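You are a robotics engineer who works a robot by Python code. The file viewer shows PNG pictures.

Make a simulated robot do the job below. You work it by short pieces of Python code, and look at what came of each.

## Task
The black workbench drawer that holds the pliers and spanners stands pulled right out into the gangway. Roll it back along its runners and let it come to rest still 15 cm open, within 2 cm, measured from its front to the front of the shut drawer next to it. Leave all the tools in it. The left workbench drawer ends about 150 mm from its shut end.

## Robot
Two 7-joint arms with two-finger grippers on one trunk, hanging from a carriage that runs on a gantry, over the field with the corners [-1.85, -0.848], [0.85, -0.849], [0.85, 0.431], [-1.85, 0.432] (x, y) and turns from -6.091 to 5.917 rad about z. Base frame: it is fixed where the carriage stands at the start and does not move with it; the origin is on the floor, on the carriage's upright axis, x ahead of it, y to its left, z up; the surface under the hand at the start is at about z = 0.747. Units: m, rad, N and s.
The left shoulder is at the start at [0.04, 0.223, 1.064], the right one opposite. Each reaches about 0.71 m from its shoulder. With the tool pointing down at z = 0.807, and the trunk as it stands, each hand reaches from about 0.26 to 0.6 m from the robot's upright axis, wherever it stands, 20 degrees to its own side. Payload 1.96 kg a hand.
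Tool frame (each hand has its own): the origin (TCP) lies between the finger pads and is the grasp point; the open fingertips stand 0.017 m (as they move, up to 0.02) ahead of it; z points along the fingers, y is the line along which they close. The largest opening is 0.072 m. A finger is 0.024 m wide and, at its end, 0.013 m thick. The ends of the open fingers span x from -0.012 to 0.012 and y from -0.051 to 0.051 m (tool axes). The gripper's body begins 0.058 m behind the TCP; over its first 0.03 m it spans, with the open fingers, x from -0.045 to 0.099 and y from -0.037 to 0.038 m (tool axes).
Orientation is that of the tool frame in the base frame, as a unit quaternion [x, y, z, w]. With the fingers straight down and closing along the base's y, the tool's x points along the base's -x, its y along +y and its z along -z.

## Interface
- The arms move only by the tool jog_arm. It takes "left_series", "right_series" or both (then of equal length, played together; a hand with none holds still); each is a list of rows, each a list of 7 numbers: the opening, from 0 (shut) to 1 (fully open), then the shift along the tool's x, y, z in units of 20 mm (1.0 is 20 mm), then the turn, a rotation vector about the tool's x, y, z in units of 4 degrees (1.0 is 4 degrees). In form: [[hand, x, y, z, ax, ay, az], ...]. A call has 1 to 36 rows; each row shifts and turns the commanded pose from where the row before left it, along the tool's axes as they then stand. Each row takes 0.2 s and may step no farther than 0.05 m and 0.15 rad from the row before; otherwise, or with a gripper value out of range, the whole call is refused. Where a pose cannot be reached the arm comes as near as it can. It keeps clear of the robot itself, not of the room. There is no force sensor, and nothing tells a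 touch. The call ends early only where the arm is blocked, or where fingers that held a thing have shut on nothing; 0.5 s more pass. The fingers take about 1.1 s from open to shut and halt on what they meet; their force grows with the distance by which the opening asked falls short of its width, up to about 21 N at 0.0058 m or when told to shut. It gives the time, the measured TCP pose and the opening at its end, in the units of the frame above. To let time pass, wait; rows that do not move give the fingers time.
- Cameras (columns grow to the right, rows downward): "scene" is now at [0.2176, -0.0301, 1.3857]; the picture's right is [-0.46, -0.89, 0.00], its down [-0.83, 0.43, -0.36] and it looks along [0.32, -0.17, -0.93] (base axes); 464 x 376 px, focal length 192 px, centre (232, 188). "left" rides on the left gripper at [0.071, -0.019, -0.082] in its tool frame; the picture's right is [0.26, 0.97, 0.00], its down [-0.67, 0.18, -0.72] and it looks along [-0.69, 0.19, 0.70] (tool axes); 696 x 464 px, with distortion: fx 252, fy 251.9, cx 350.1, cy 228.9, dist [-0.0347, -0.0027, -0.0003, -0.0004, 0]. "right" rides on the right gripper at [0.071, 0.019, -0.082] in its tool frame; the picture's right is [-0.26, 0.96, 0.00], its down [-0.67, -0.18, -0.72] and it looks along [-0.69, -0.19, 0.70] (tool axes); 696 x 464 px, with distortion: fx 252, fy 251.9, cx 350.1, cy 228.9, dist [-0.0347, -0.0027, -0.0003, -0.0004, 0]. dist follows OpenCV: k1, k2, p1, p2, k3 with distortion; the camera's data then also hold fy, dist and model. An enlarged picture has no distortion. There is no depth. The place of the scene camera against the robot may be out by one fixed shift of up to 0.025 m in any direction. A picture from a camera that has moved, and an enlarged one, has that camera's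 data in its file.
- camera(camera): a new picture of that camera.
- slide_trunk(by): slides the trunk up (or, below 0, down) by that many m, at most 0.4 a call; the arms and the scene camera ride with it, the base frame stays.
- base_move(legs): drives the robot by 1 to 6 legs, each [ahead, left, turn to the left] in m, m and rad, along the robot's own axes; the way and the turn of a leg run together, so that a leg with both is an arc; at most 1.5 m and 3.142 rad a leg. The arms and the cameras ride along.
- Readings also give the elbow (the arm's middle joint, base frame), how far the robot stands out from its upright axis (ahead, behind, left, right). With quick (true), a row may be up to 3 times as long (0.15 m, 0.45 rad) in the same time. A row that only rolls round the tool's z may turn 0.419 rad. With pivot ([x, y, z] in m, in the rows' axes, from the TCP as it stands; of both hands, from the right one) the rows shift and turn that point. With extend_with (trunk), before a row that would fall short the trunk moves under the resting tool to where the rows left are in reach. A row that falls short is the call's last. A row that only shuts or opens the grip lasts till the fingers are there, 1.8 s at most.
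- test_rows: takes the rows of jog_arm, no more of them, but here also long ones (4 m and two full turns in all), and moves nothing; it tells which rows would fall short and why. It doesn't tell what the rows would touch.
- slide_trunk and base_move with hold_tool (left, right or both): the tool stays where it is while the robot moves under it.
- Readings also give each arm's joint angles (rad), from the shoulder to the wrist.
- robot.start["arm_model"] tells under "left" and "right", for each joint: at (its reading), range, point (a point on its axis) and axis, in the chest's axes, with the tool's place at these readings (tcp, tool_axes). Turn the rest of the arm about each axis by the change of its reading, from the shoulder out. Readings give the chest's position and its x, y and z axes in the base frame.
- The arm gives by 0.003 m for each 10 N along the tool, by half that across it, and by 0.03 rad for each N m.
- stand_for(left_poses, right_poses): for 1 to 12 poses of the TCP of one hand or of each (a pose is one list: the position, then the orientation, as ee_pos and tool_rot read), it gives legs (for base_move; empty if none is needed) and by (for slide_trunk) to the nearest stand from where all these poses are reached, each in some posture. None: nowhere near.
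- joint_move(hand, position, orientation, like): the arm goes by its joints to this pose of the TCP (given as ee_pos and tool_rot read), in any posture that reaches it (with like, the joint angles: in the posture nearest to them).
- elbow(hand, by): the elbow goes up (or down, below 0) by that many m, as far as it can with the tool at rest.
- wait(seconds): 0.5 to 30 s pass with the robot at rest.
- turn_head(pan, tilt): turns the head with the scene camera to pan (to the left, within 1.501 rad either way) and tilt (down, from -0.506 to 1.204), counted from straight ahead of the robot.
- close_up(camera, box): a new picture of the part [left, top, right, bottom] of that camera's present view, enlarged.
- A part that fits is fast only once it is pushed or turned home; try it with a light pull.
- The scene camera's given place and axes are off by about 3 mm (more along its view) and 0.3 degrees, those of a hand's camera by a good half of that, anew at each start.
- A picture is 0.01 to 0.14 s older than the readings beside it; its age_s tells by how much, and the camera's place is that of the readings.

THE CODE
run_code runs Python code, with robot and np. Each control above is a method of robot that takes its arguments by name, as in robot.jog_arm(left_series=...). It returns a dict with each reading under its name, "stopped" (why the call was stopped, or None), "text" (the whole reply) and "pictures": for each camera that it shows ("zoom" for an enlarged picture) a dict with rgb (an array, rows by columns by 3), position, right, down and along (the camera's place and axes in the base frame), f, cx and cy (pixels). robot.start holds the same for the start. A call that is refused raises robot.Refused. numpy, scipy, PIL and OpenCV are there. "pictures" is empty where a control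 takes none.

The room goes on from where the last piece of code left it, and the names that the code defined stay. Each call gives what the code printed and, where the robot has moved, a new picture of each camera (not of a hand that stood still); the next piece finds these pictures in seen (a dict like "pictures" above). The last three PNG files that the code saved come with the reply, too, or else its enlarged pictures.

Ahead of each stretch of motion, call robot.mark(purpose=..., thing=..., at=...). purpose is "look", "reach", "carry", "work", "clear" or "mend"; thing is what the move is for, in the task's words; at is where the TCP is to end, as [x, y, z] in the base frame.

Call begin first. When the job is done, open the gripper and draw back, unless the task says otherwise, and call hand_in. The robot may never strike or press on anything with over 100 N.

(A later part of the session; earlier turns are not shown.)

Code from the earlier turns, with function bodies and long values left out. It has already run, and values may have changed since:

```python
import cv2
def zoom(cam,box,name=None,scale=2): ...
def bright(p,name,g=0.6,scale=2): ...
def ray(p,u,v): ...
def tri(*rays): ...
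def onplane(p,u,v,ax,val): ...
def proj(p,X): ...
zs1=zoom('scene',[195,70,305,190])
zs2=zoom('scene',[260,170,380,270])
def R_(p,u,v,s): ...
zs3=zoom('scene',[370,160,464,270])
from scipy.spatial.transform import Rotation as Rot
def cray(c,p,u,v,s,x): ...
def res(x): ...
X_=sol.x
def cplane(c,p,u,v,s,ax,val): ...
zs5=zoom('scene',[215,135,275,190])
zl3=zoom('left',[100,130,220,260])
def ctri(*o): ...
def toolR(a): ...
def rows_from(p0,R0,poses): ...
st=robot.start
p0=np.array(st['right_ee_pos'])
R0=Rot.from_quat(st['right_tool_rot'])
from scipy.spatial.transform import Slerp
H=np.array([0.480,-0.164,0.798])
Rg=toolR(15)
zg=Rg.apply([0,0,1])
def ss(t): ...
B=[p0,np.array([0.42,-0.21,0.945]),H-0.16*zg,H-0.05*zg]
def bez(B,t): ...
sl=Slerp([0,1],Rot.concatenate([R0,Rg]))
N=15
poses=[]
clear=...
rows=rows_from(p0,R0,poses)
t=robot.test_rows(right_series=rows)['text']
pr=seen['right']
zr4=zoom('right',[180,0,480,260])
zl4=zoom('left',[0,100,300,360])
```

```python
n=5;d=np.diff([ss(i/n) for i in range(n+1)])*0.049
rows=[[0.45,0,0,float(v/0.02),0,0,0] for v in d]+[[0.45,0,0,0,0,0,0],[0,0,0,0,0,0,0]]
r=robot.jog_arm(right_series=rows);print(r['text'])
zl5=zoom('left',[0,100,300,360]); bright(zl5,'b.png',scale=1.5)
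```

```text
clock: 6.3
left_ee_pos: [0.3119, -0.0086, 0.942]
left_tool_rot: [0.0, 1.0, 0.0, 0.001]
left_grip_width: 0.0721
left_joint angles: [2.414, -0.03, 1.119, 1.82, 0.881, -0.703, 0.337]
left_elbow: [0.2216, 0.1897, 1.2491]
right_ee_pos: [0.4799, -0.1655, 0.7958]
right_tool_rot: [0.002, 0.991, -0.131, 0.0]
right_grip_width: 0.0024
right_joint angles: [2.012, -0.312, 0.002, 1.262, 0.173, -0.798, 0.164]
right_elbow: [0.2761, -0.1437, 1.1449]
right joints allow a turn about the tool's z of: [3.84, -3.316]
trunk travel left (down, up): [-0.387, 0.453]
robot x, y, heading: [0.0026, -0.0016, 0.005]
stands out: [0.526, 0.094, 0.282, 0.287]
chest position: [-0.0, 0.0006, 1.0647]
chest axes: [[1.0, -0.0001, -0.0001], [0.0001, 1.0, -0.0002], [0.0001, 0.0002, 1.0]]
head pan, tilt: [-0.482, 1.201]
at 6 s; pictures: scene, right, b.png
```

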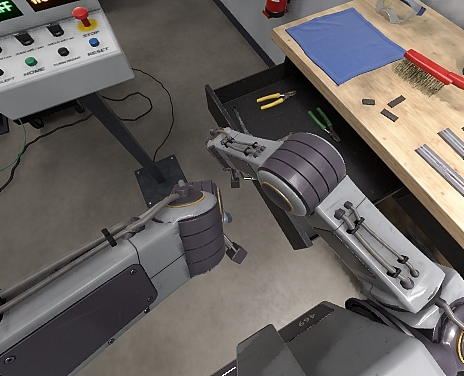

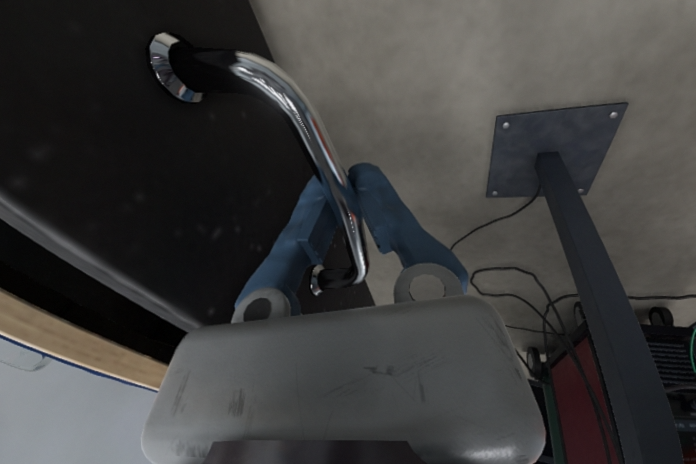

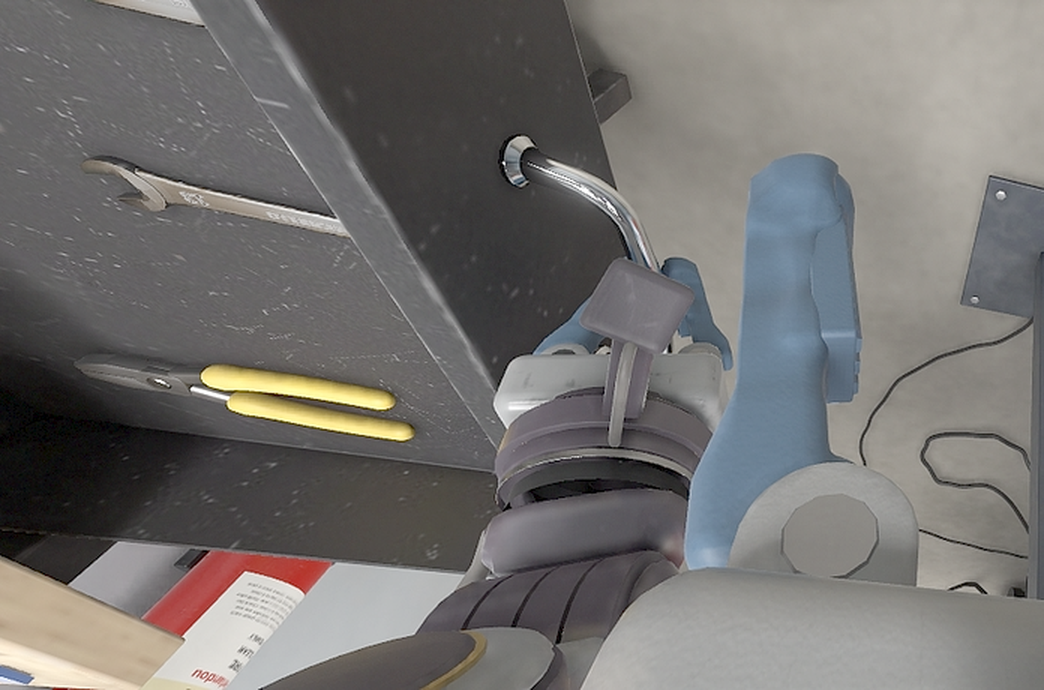

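```python
zr5=zoom('right',[260,120,440,300]); bright(zr5,'a.png',scale=1.5)
zr6=zoom('right',[120,0,480,310]); bright(zr6,'b.png',scale=1.5)
print(1.5*proj(zr5,r['right_ee_pos']))
D=0.250;n=26
tt=np.arange(n+1)/n
v=np.minimum(1,np.minimum((tt[:-1]+0.5/n)/0.2,(1-tt[:-1]-0.5/n)/0.35));steps=D*v/v.sum()
dt=Rg.inv().apply([0,-1,0])
push=[[0]+[float(c) for c in dt*s/0.02]+[0,0,0] for s in steps]
print(steps,robot.test_rows(right_series=push)['text'])
```

```text
[514.1476 342.55  ]
[0.0013 0.0038 0.0064 0.0089 0.0115 0.0133 0.0133 0.0133 0.0133 0.0133
 0.0133 0.0133 0.0133 0.0133 0.0133 0.0133 0.0133 0.0124 0.0109 0.0095
 0.008  0.0066 0.0051 0.0036 0.0022 0.0007] every row is in reach
at 6 s; pictures: scene, a.png, b.png
```

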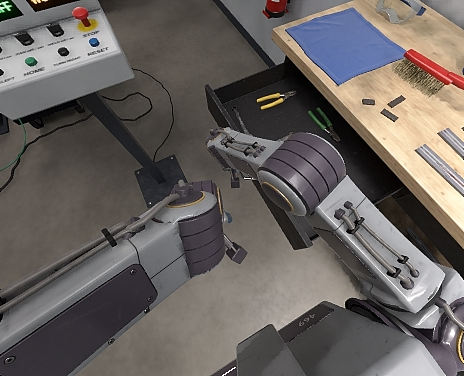

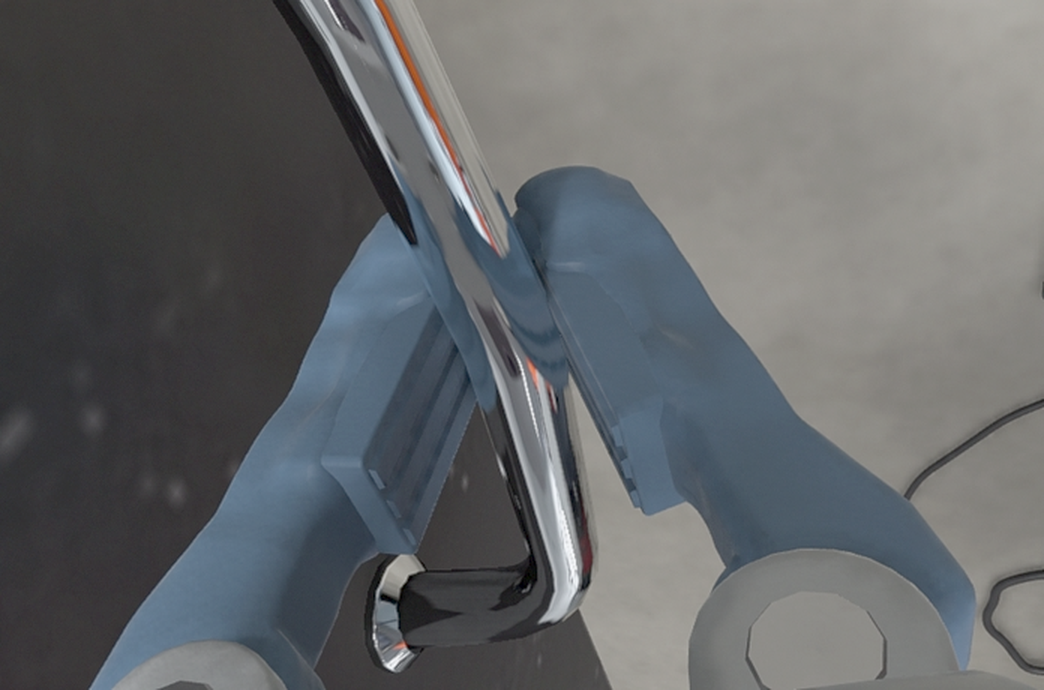

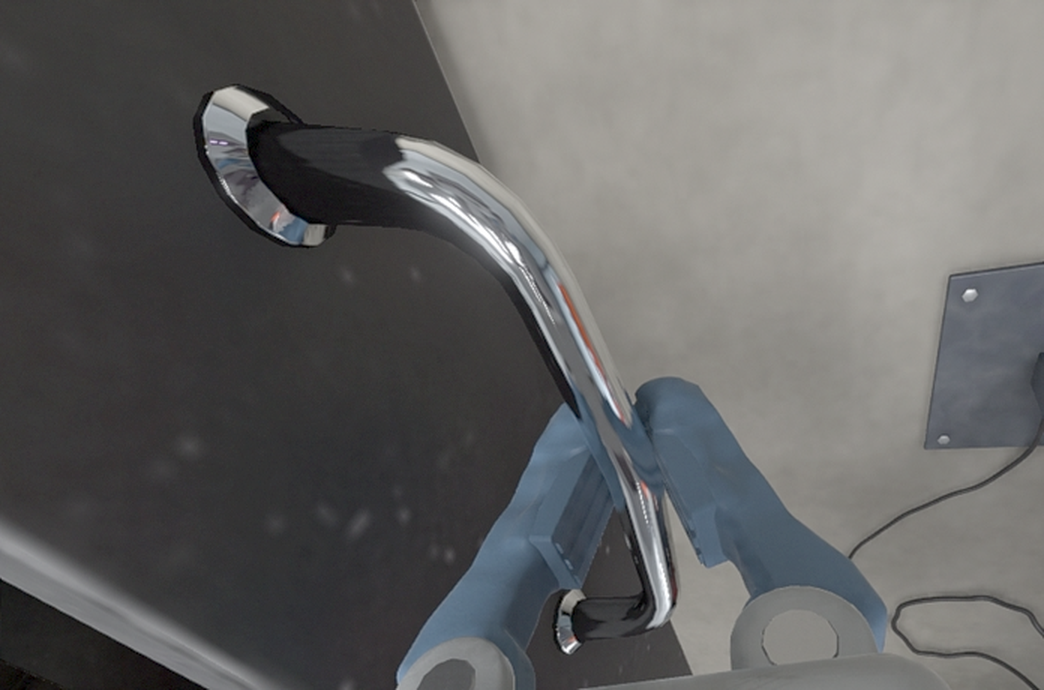

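```python
robot.mark(purpose='work',thing='black workbench drawer',at=[0.480,-0.415,0.797])
r=robot.jog_arm(right_series=push);print(r['text'],r['stopped'])
zl6=zoom('left',[0,100,300,360]); bright(zl6,'a.png',scale=1.5)
zs7=zoom('scene',[230,30,464,270]); bright(zs7,'b.png')
```

```text
clock: 11.8
left_ee_pos: [0.312, -0.0069, 0.943]
left_tool_rot: [0.0, 1.0, 0.0, 0.001]
left_grip_width: 0.0721
left_joint angles: [2.414, -0.03, 1.119, 1.82, 0.881, -0.703, 0.337]
left_elbow: [0.2216, 0.1897, 1.2491]
right_ee_pos: [0.4798, -0.4115, 0.7961]
right_tool_rot: [0.003, 0.992, -0.129, 0.0]
right_grip_width: 0.0024
right_joint angles: [1.948, 0.148, -0.337, 1.182, -0.012, -0.71, -0.243]
right_elbow: [0.2882, -0.2691, 1.1342]
right joints allow a turn about the tool's z of: [4.538, -4.014]
trunk travel left (down, up): [-0.387, 0.453]
robot x, y, heading: [0.0026, -0.0016, 0.005]
stands out: [0.525, 0.094, 0.283, 0.432]
chest position: [-0.0008, 0.0014, 1.0636]
chest axes: [[1.0, 0.0, 0.0], [0.0, 1.0, 0.0008], [0.0, -0.0008, 1.0]]
head pan, tilt: [-0.482, 1.201] None
at 12 s; pictures: scene, right, a.png, b.png
```

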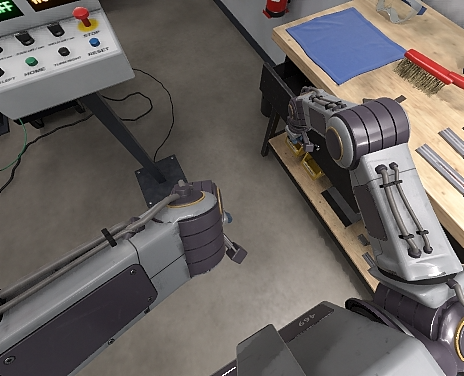

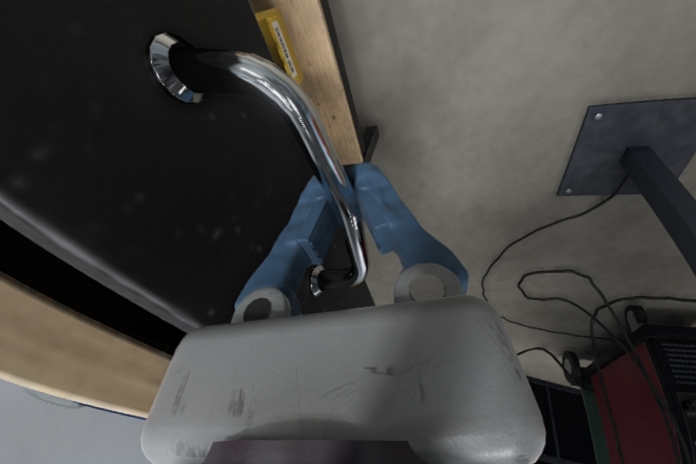

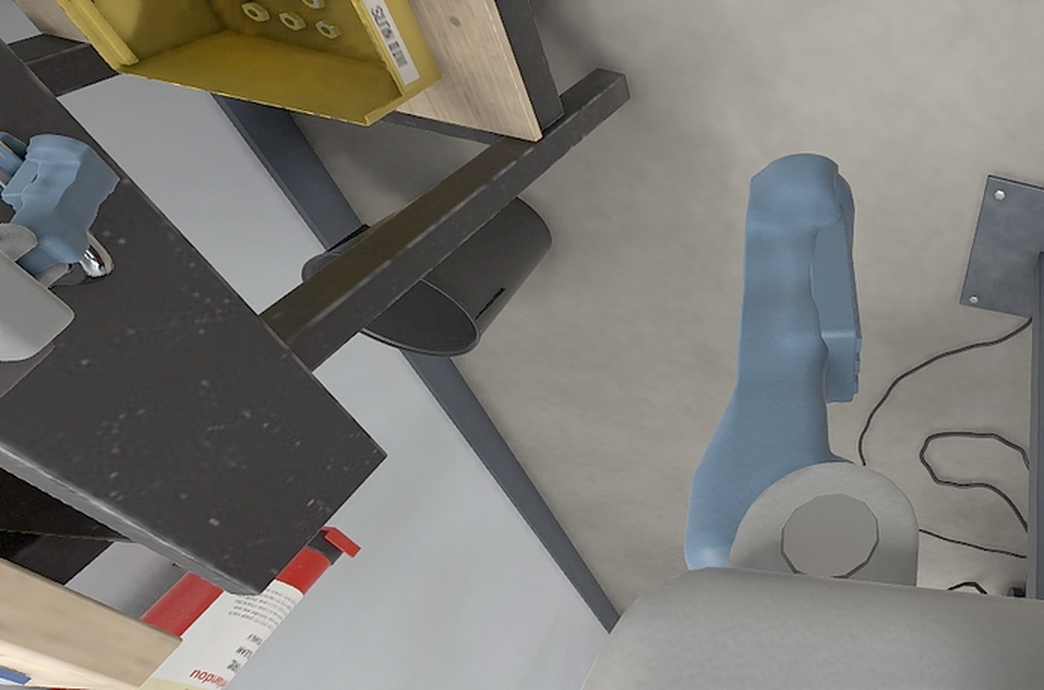

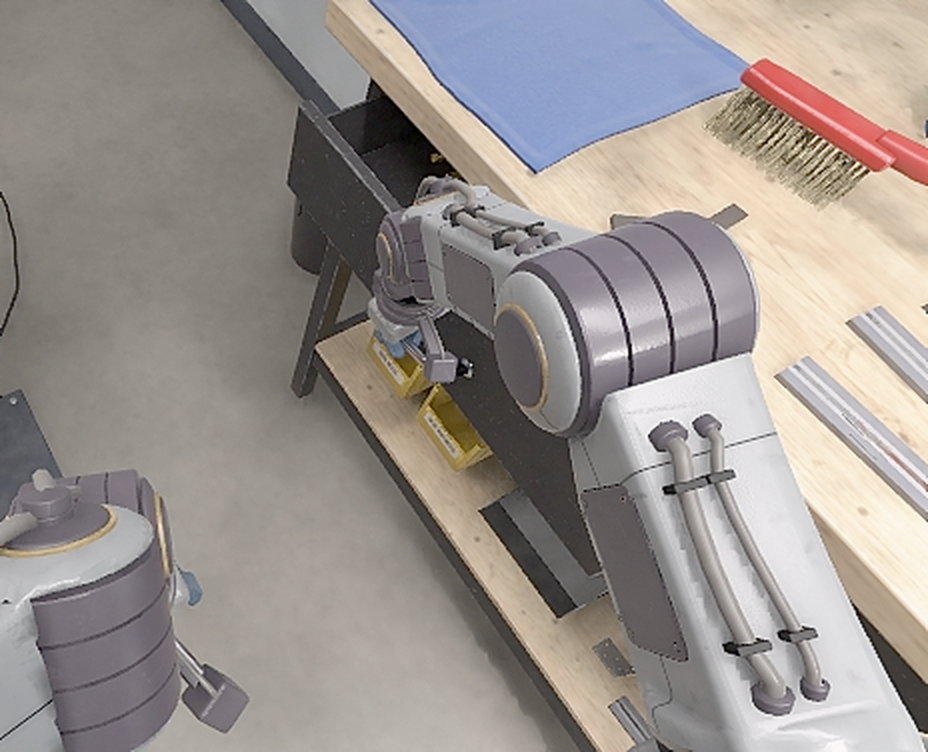

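```python
print('bottom far',ctri(('s',zs7,288,182,2),('l',zl6,387,455,1.5)))
print('top far',ctri(('s',zs7,299,104,2),('l',zl6,262,594,1.5)))
print('leg foot',ctri(('s',zs7,299,397,2),('l',zl6,625,74,1.5)),cplane('s',zs7,299,397,2,2,0),cplane('l',zl6,625,74,1.5,2,0))
print('shelf corner',ctri(('s',zs7,314,346,2),('l',zl6,537,141,1.5)))
for zb_ in (0.736,0.739,0.742):
    o=[cplane('s',zs7,*uv,2,2,zb_) for uv in [(288,182),(500,465),(585,575)]]
    s=[cplane('s',zs3,*uv,2,2,zb_) for uv in [(457,270),(790,660)]]
    o0=[cplane('s',zs1,203,245,2,2,zb_),cplane('s',zs2,273,603,2,2,zb_)]
    print(zb_,'was',[round(q[1],4) for q in o0],'now',[round(q[1],4) for q in o],'shut',[round(q[1],4) for q in s])
```

```text
bottom far (array([ 0.8025, -0.4584,  0.7382]), [0.00029271629930894324, 0.0002927162993088338])
top far (array([ 0.7979, -0.4533,  0.8568]), [0.0004940774041287722, 0.000494077404128687])
leg foot (array([ 0.8382, -0.6362, -0.0506]), [0.0010226080795972072, 0.0010226080795973805]) [ 0.8171 -0.6136  0.    ] [ 0.8094 -0.6081  0.    ]
shelf corner (array([ 0.7993, -0.5991,  0.256 ]), [0.0021124056331931866, 0.0021124056331932404])
0.736 was [np.float64(-0.2082), np.float64(-0.2078)] now [np.float64(-0.4598), np.float64(-0.4522), np.float64(-0.4525)] shut [np.float64(-0.6113), np.float64(-0.6084)]
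0.739 was [np.float64(-0.2073), np.float64(-0.2069)] now [np.float64(-0.4577), np.float64(-0.4502), np.float64(-0.4504)] shut [np.float64(-0.6085), np.float64(-0.6056)]
0.742 was [np.float64(-0.2064), np.float64(-0.206)] now [np.float64(-0.4556), np.float64(-0.4481), np.float64(-0.4484)] shut [np.float64(-0.6057), np.float64(-0.6028)]
at 12 s; pictures: none, as the robot has not moved
```

```python
pc=np.array([0.480,-0.4145,0.797])
E=np.array([0.37,-0.335,0.935])
s0=pc+[0,0.003,0]
poses=[(0.4,pc,Rg),(0.4,s0-0.002*zg,Rg),(0.4,s0-0.010*zg,Rg),(0.4,s0-0.024*zg,Rg),(0.4,s0-0.042*zg,Rg)]
B=[s0-0.042*zg,s0-0.10*zg,np.array([0.43,-0.355,0.93]),E]
n=9
for i in range(1,n+1):
    t=np.sin(i/n*np.pi/2)*0.6+0.4*ss(i/n)
    poses.append((min(1,0.4+0.6*max(0,(i-2))/5),bez(B,t),Rg))
rows=rows_from(pc,Rg,poses)
t=robot.test_rows(right_series=rows)['text'];print(t)
if 'every row is in reach' in t:
    robot.mark(purpose='clear',thing='handle of the black workbench drawer',at=E.tolist())
    r=robot.jog_arm(right_series=rows);print(r['text'],r['stopped'])
    zl7=zoom('left',[0,100,300,360]); bright(zl7,'a.png',scale=1.5)
    zs8=zoom('scene',[230,30,464,270]); bright(zs8,'b.png')
    zs9=zoom('scene',[340,155,464,265]); bright(zs9,'c.png',g=0.5)
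```

```text
every row is in reach
clock: 15.6
left_ee_pos: [0.3109, -0.0087, 0.9437]
left_tool_rot: [0.0, 1.0, 0.0, 0.001]
left_grip_width: 0.0721
left_joint angles: [2.414, -0.03, 1.119, 1.82, 0.881, -0.703, 0.337]
left_elbow: [0.2216, 0.1897, 1.2491]
right_ee_pos: [0.3708, -0.3347, 0.9371]
right_tool_rot: [-0.001, 0.992, -0.129, 0.001]
right_grip_width: 0.072
right_joint angles: [2.665, -0.127, -0.319, 1.979, -0.003, -0.677, -0.225]
right_elbow: [0.1836, -0.1994, 1.2827]
right joints allow a turn about the tool's z of: [3.491, -1.92]
trunk travel left (down, up): [-0.387, 0.453]
robot x, y, heading: [0.0026, -0.0016, 0.005]
stands out: [0.416, 0.094, 0.282, 0.388]
chest position: [0.0004, -0.001, 1.0641]
chest axes: [[1.0, 0.0, 0.0], [0.0, 1.0, 0.0], [0.0, 0.0, 1.0]]
head pan, tilt: [-0.482, 1.201] None
at 16 s; pictures: scene, right, a.png, b.png, c.png
```

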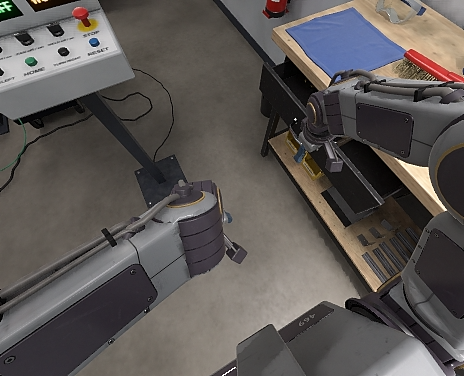

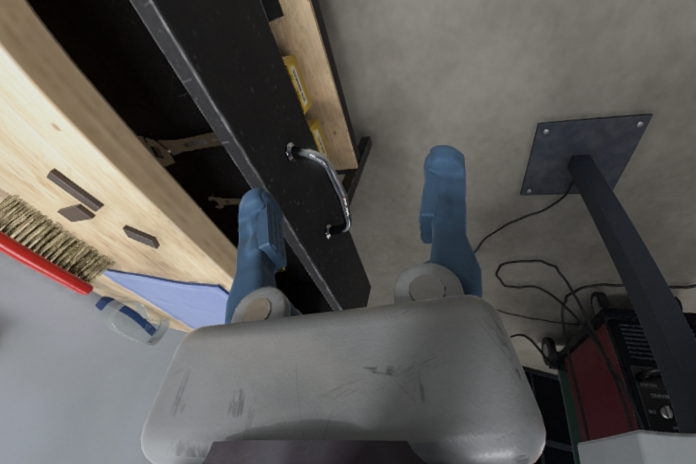

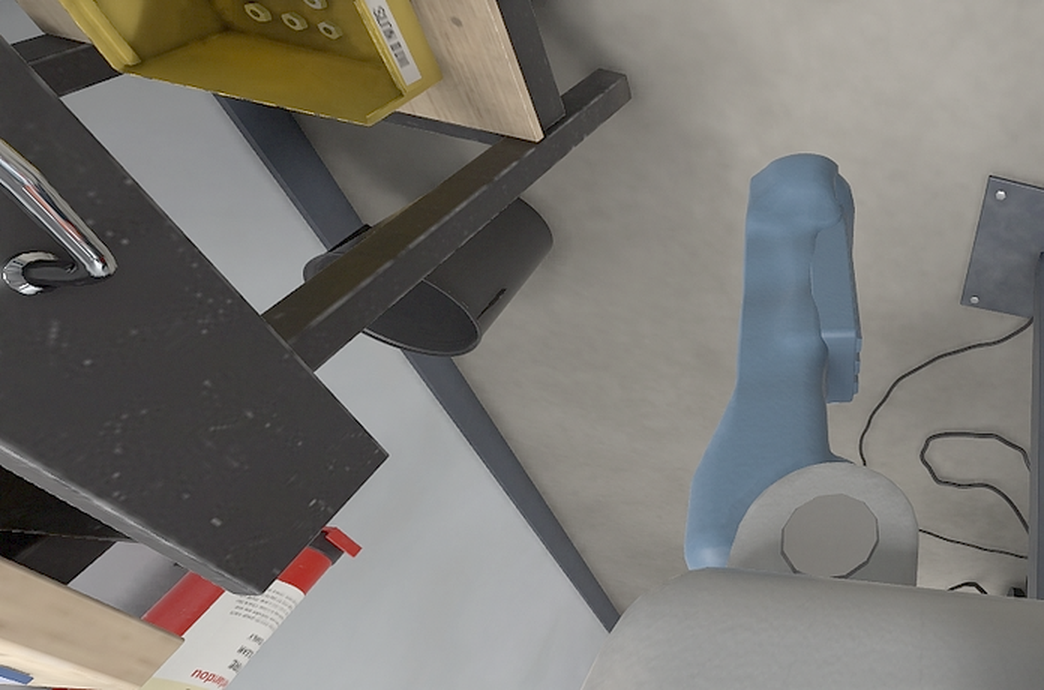

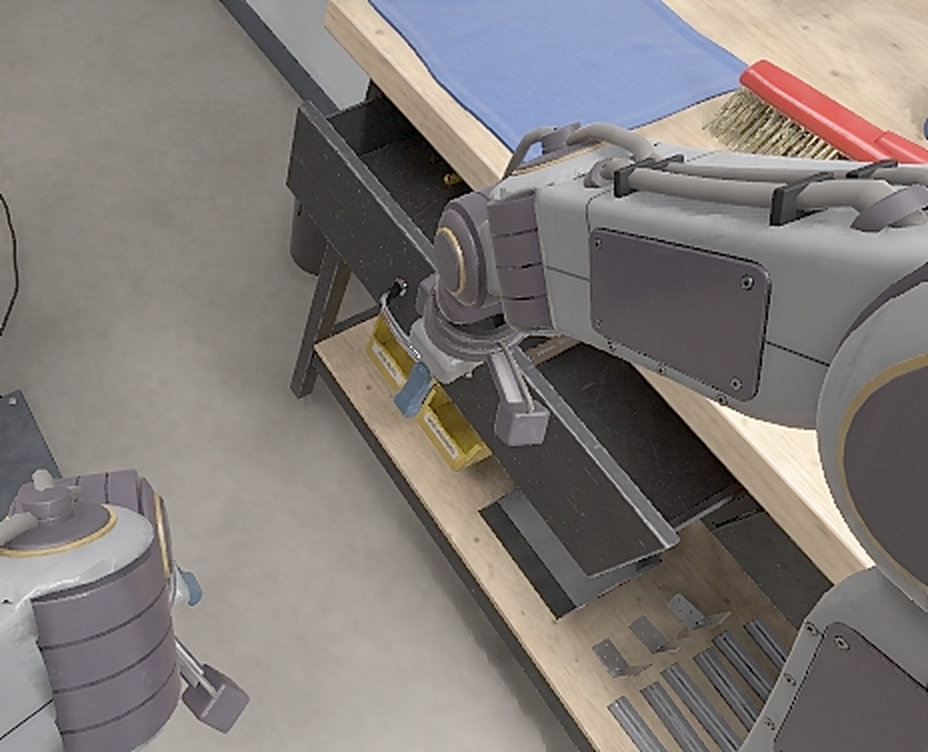

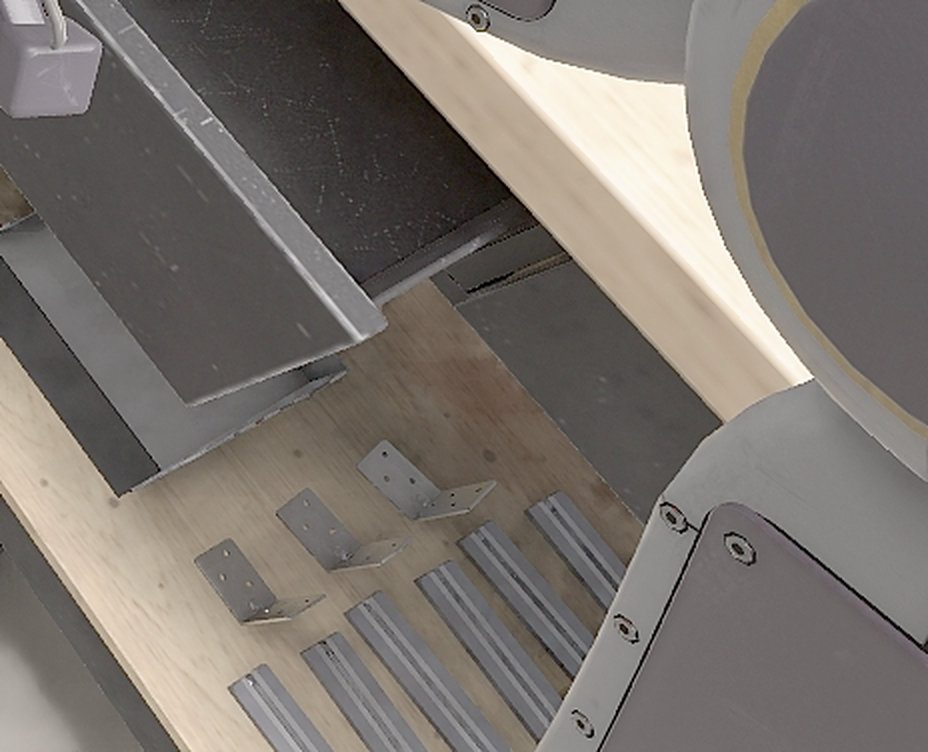

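```python
for zb_ in (0.736,0.739,0.742):
    a=cplane('s',zs9,189,405,2,2,zb_);b=cplane('s',zs9,454,306,2,2,zb_);c=cplane('s',zs9,642,522,2,2,zb_)
    print(a,b,c,'gap',round(a[1]-b[1],4))
print('top',cplane('s',zs9,358,340,2,2,0.856))
zl8=zoom('left',[0,100,300,360])
g=lambda p:cv2.cvtColor(p['rgb'],cv2.COLOR_RGB2GRAY).astype(np.float32)[90:400,0:270]
print('image shift',cv2.phaseCorrelate(g(zl7),g(zl8)))
```

```text
[ 0.1624 -0.4562  0.736 ] [ 0.1398 -0.6093  0.736 ] [ 0.0179 -0.6092  0.736 ] gap 0.153
[ 0.1627 -0.4542  0.739 ] [ 0.1402 -0.6065  0.739 ] [ 0.0189 -0.6064  0.739 ] gap 0.1523
[ 0.163  -0.4521  0.742 ] [ 0.1406 -0.6037  0.742 ] [ 0.0199 -0.6036  0.742 ] gap 0.1516
top [ 0.1628 -0.4523  0.856 ]
image shift ((0.009226889532186533, -0.002799216983845554), 0.9962554380628798)
at 16 s; pictures: 043_zoom.png
```

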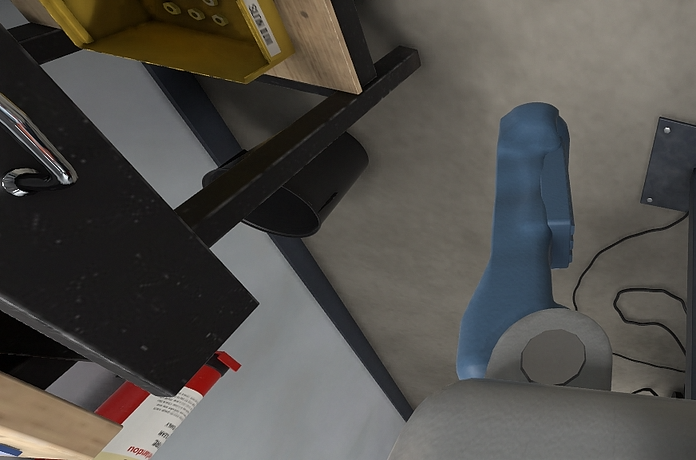

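Request:
hand_in()

```text
Handed in.
```

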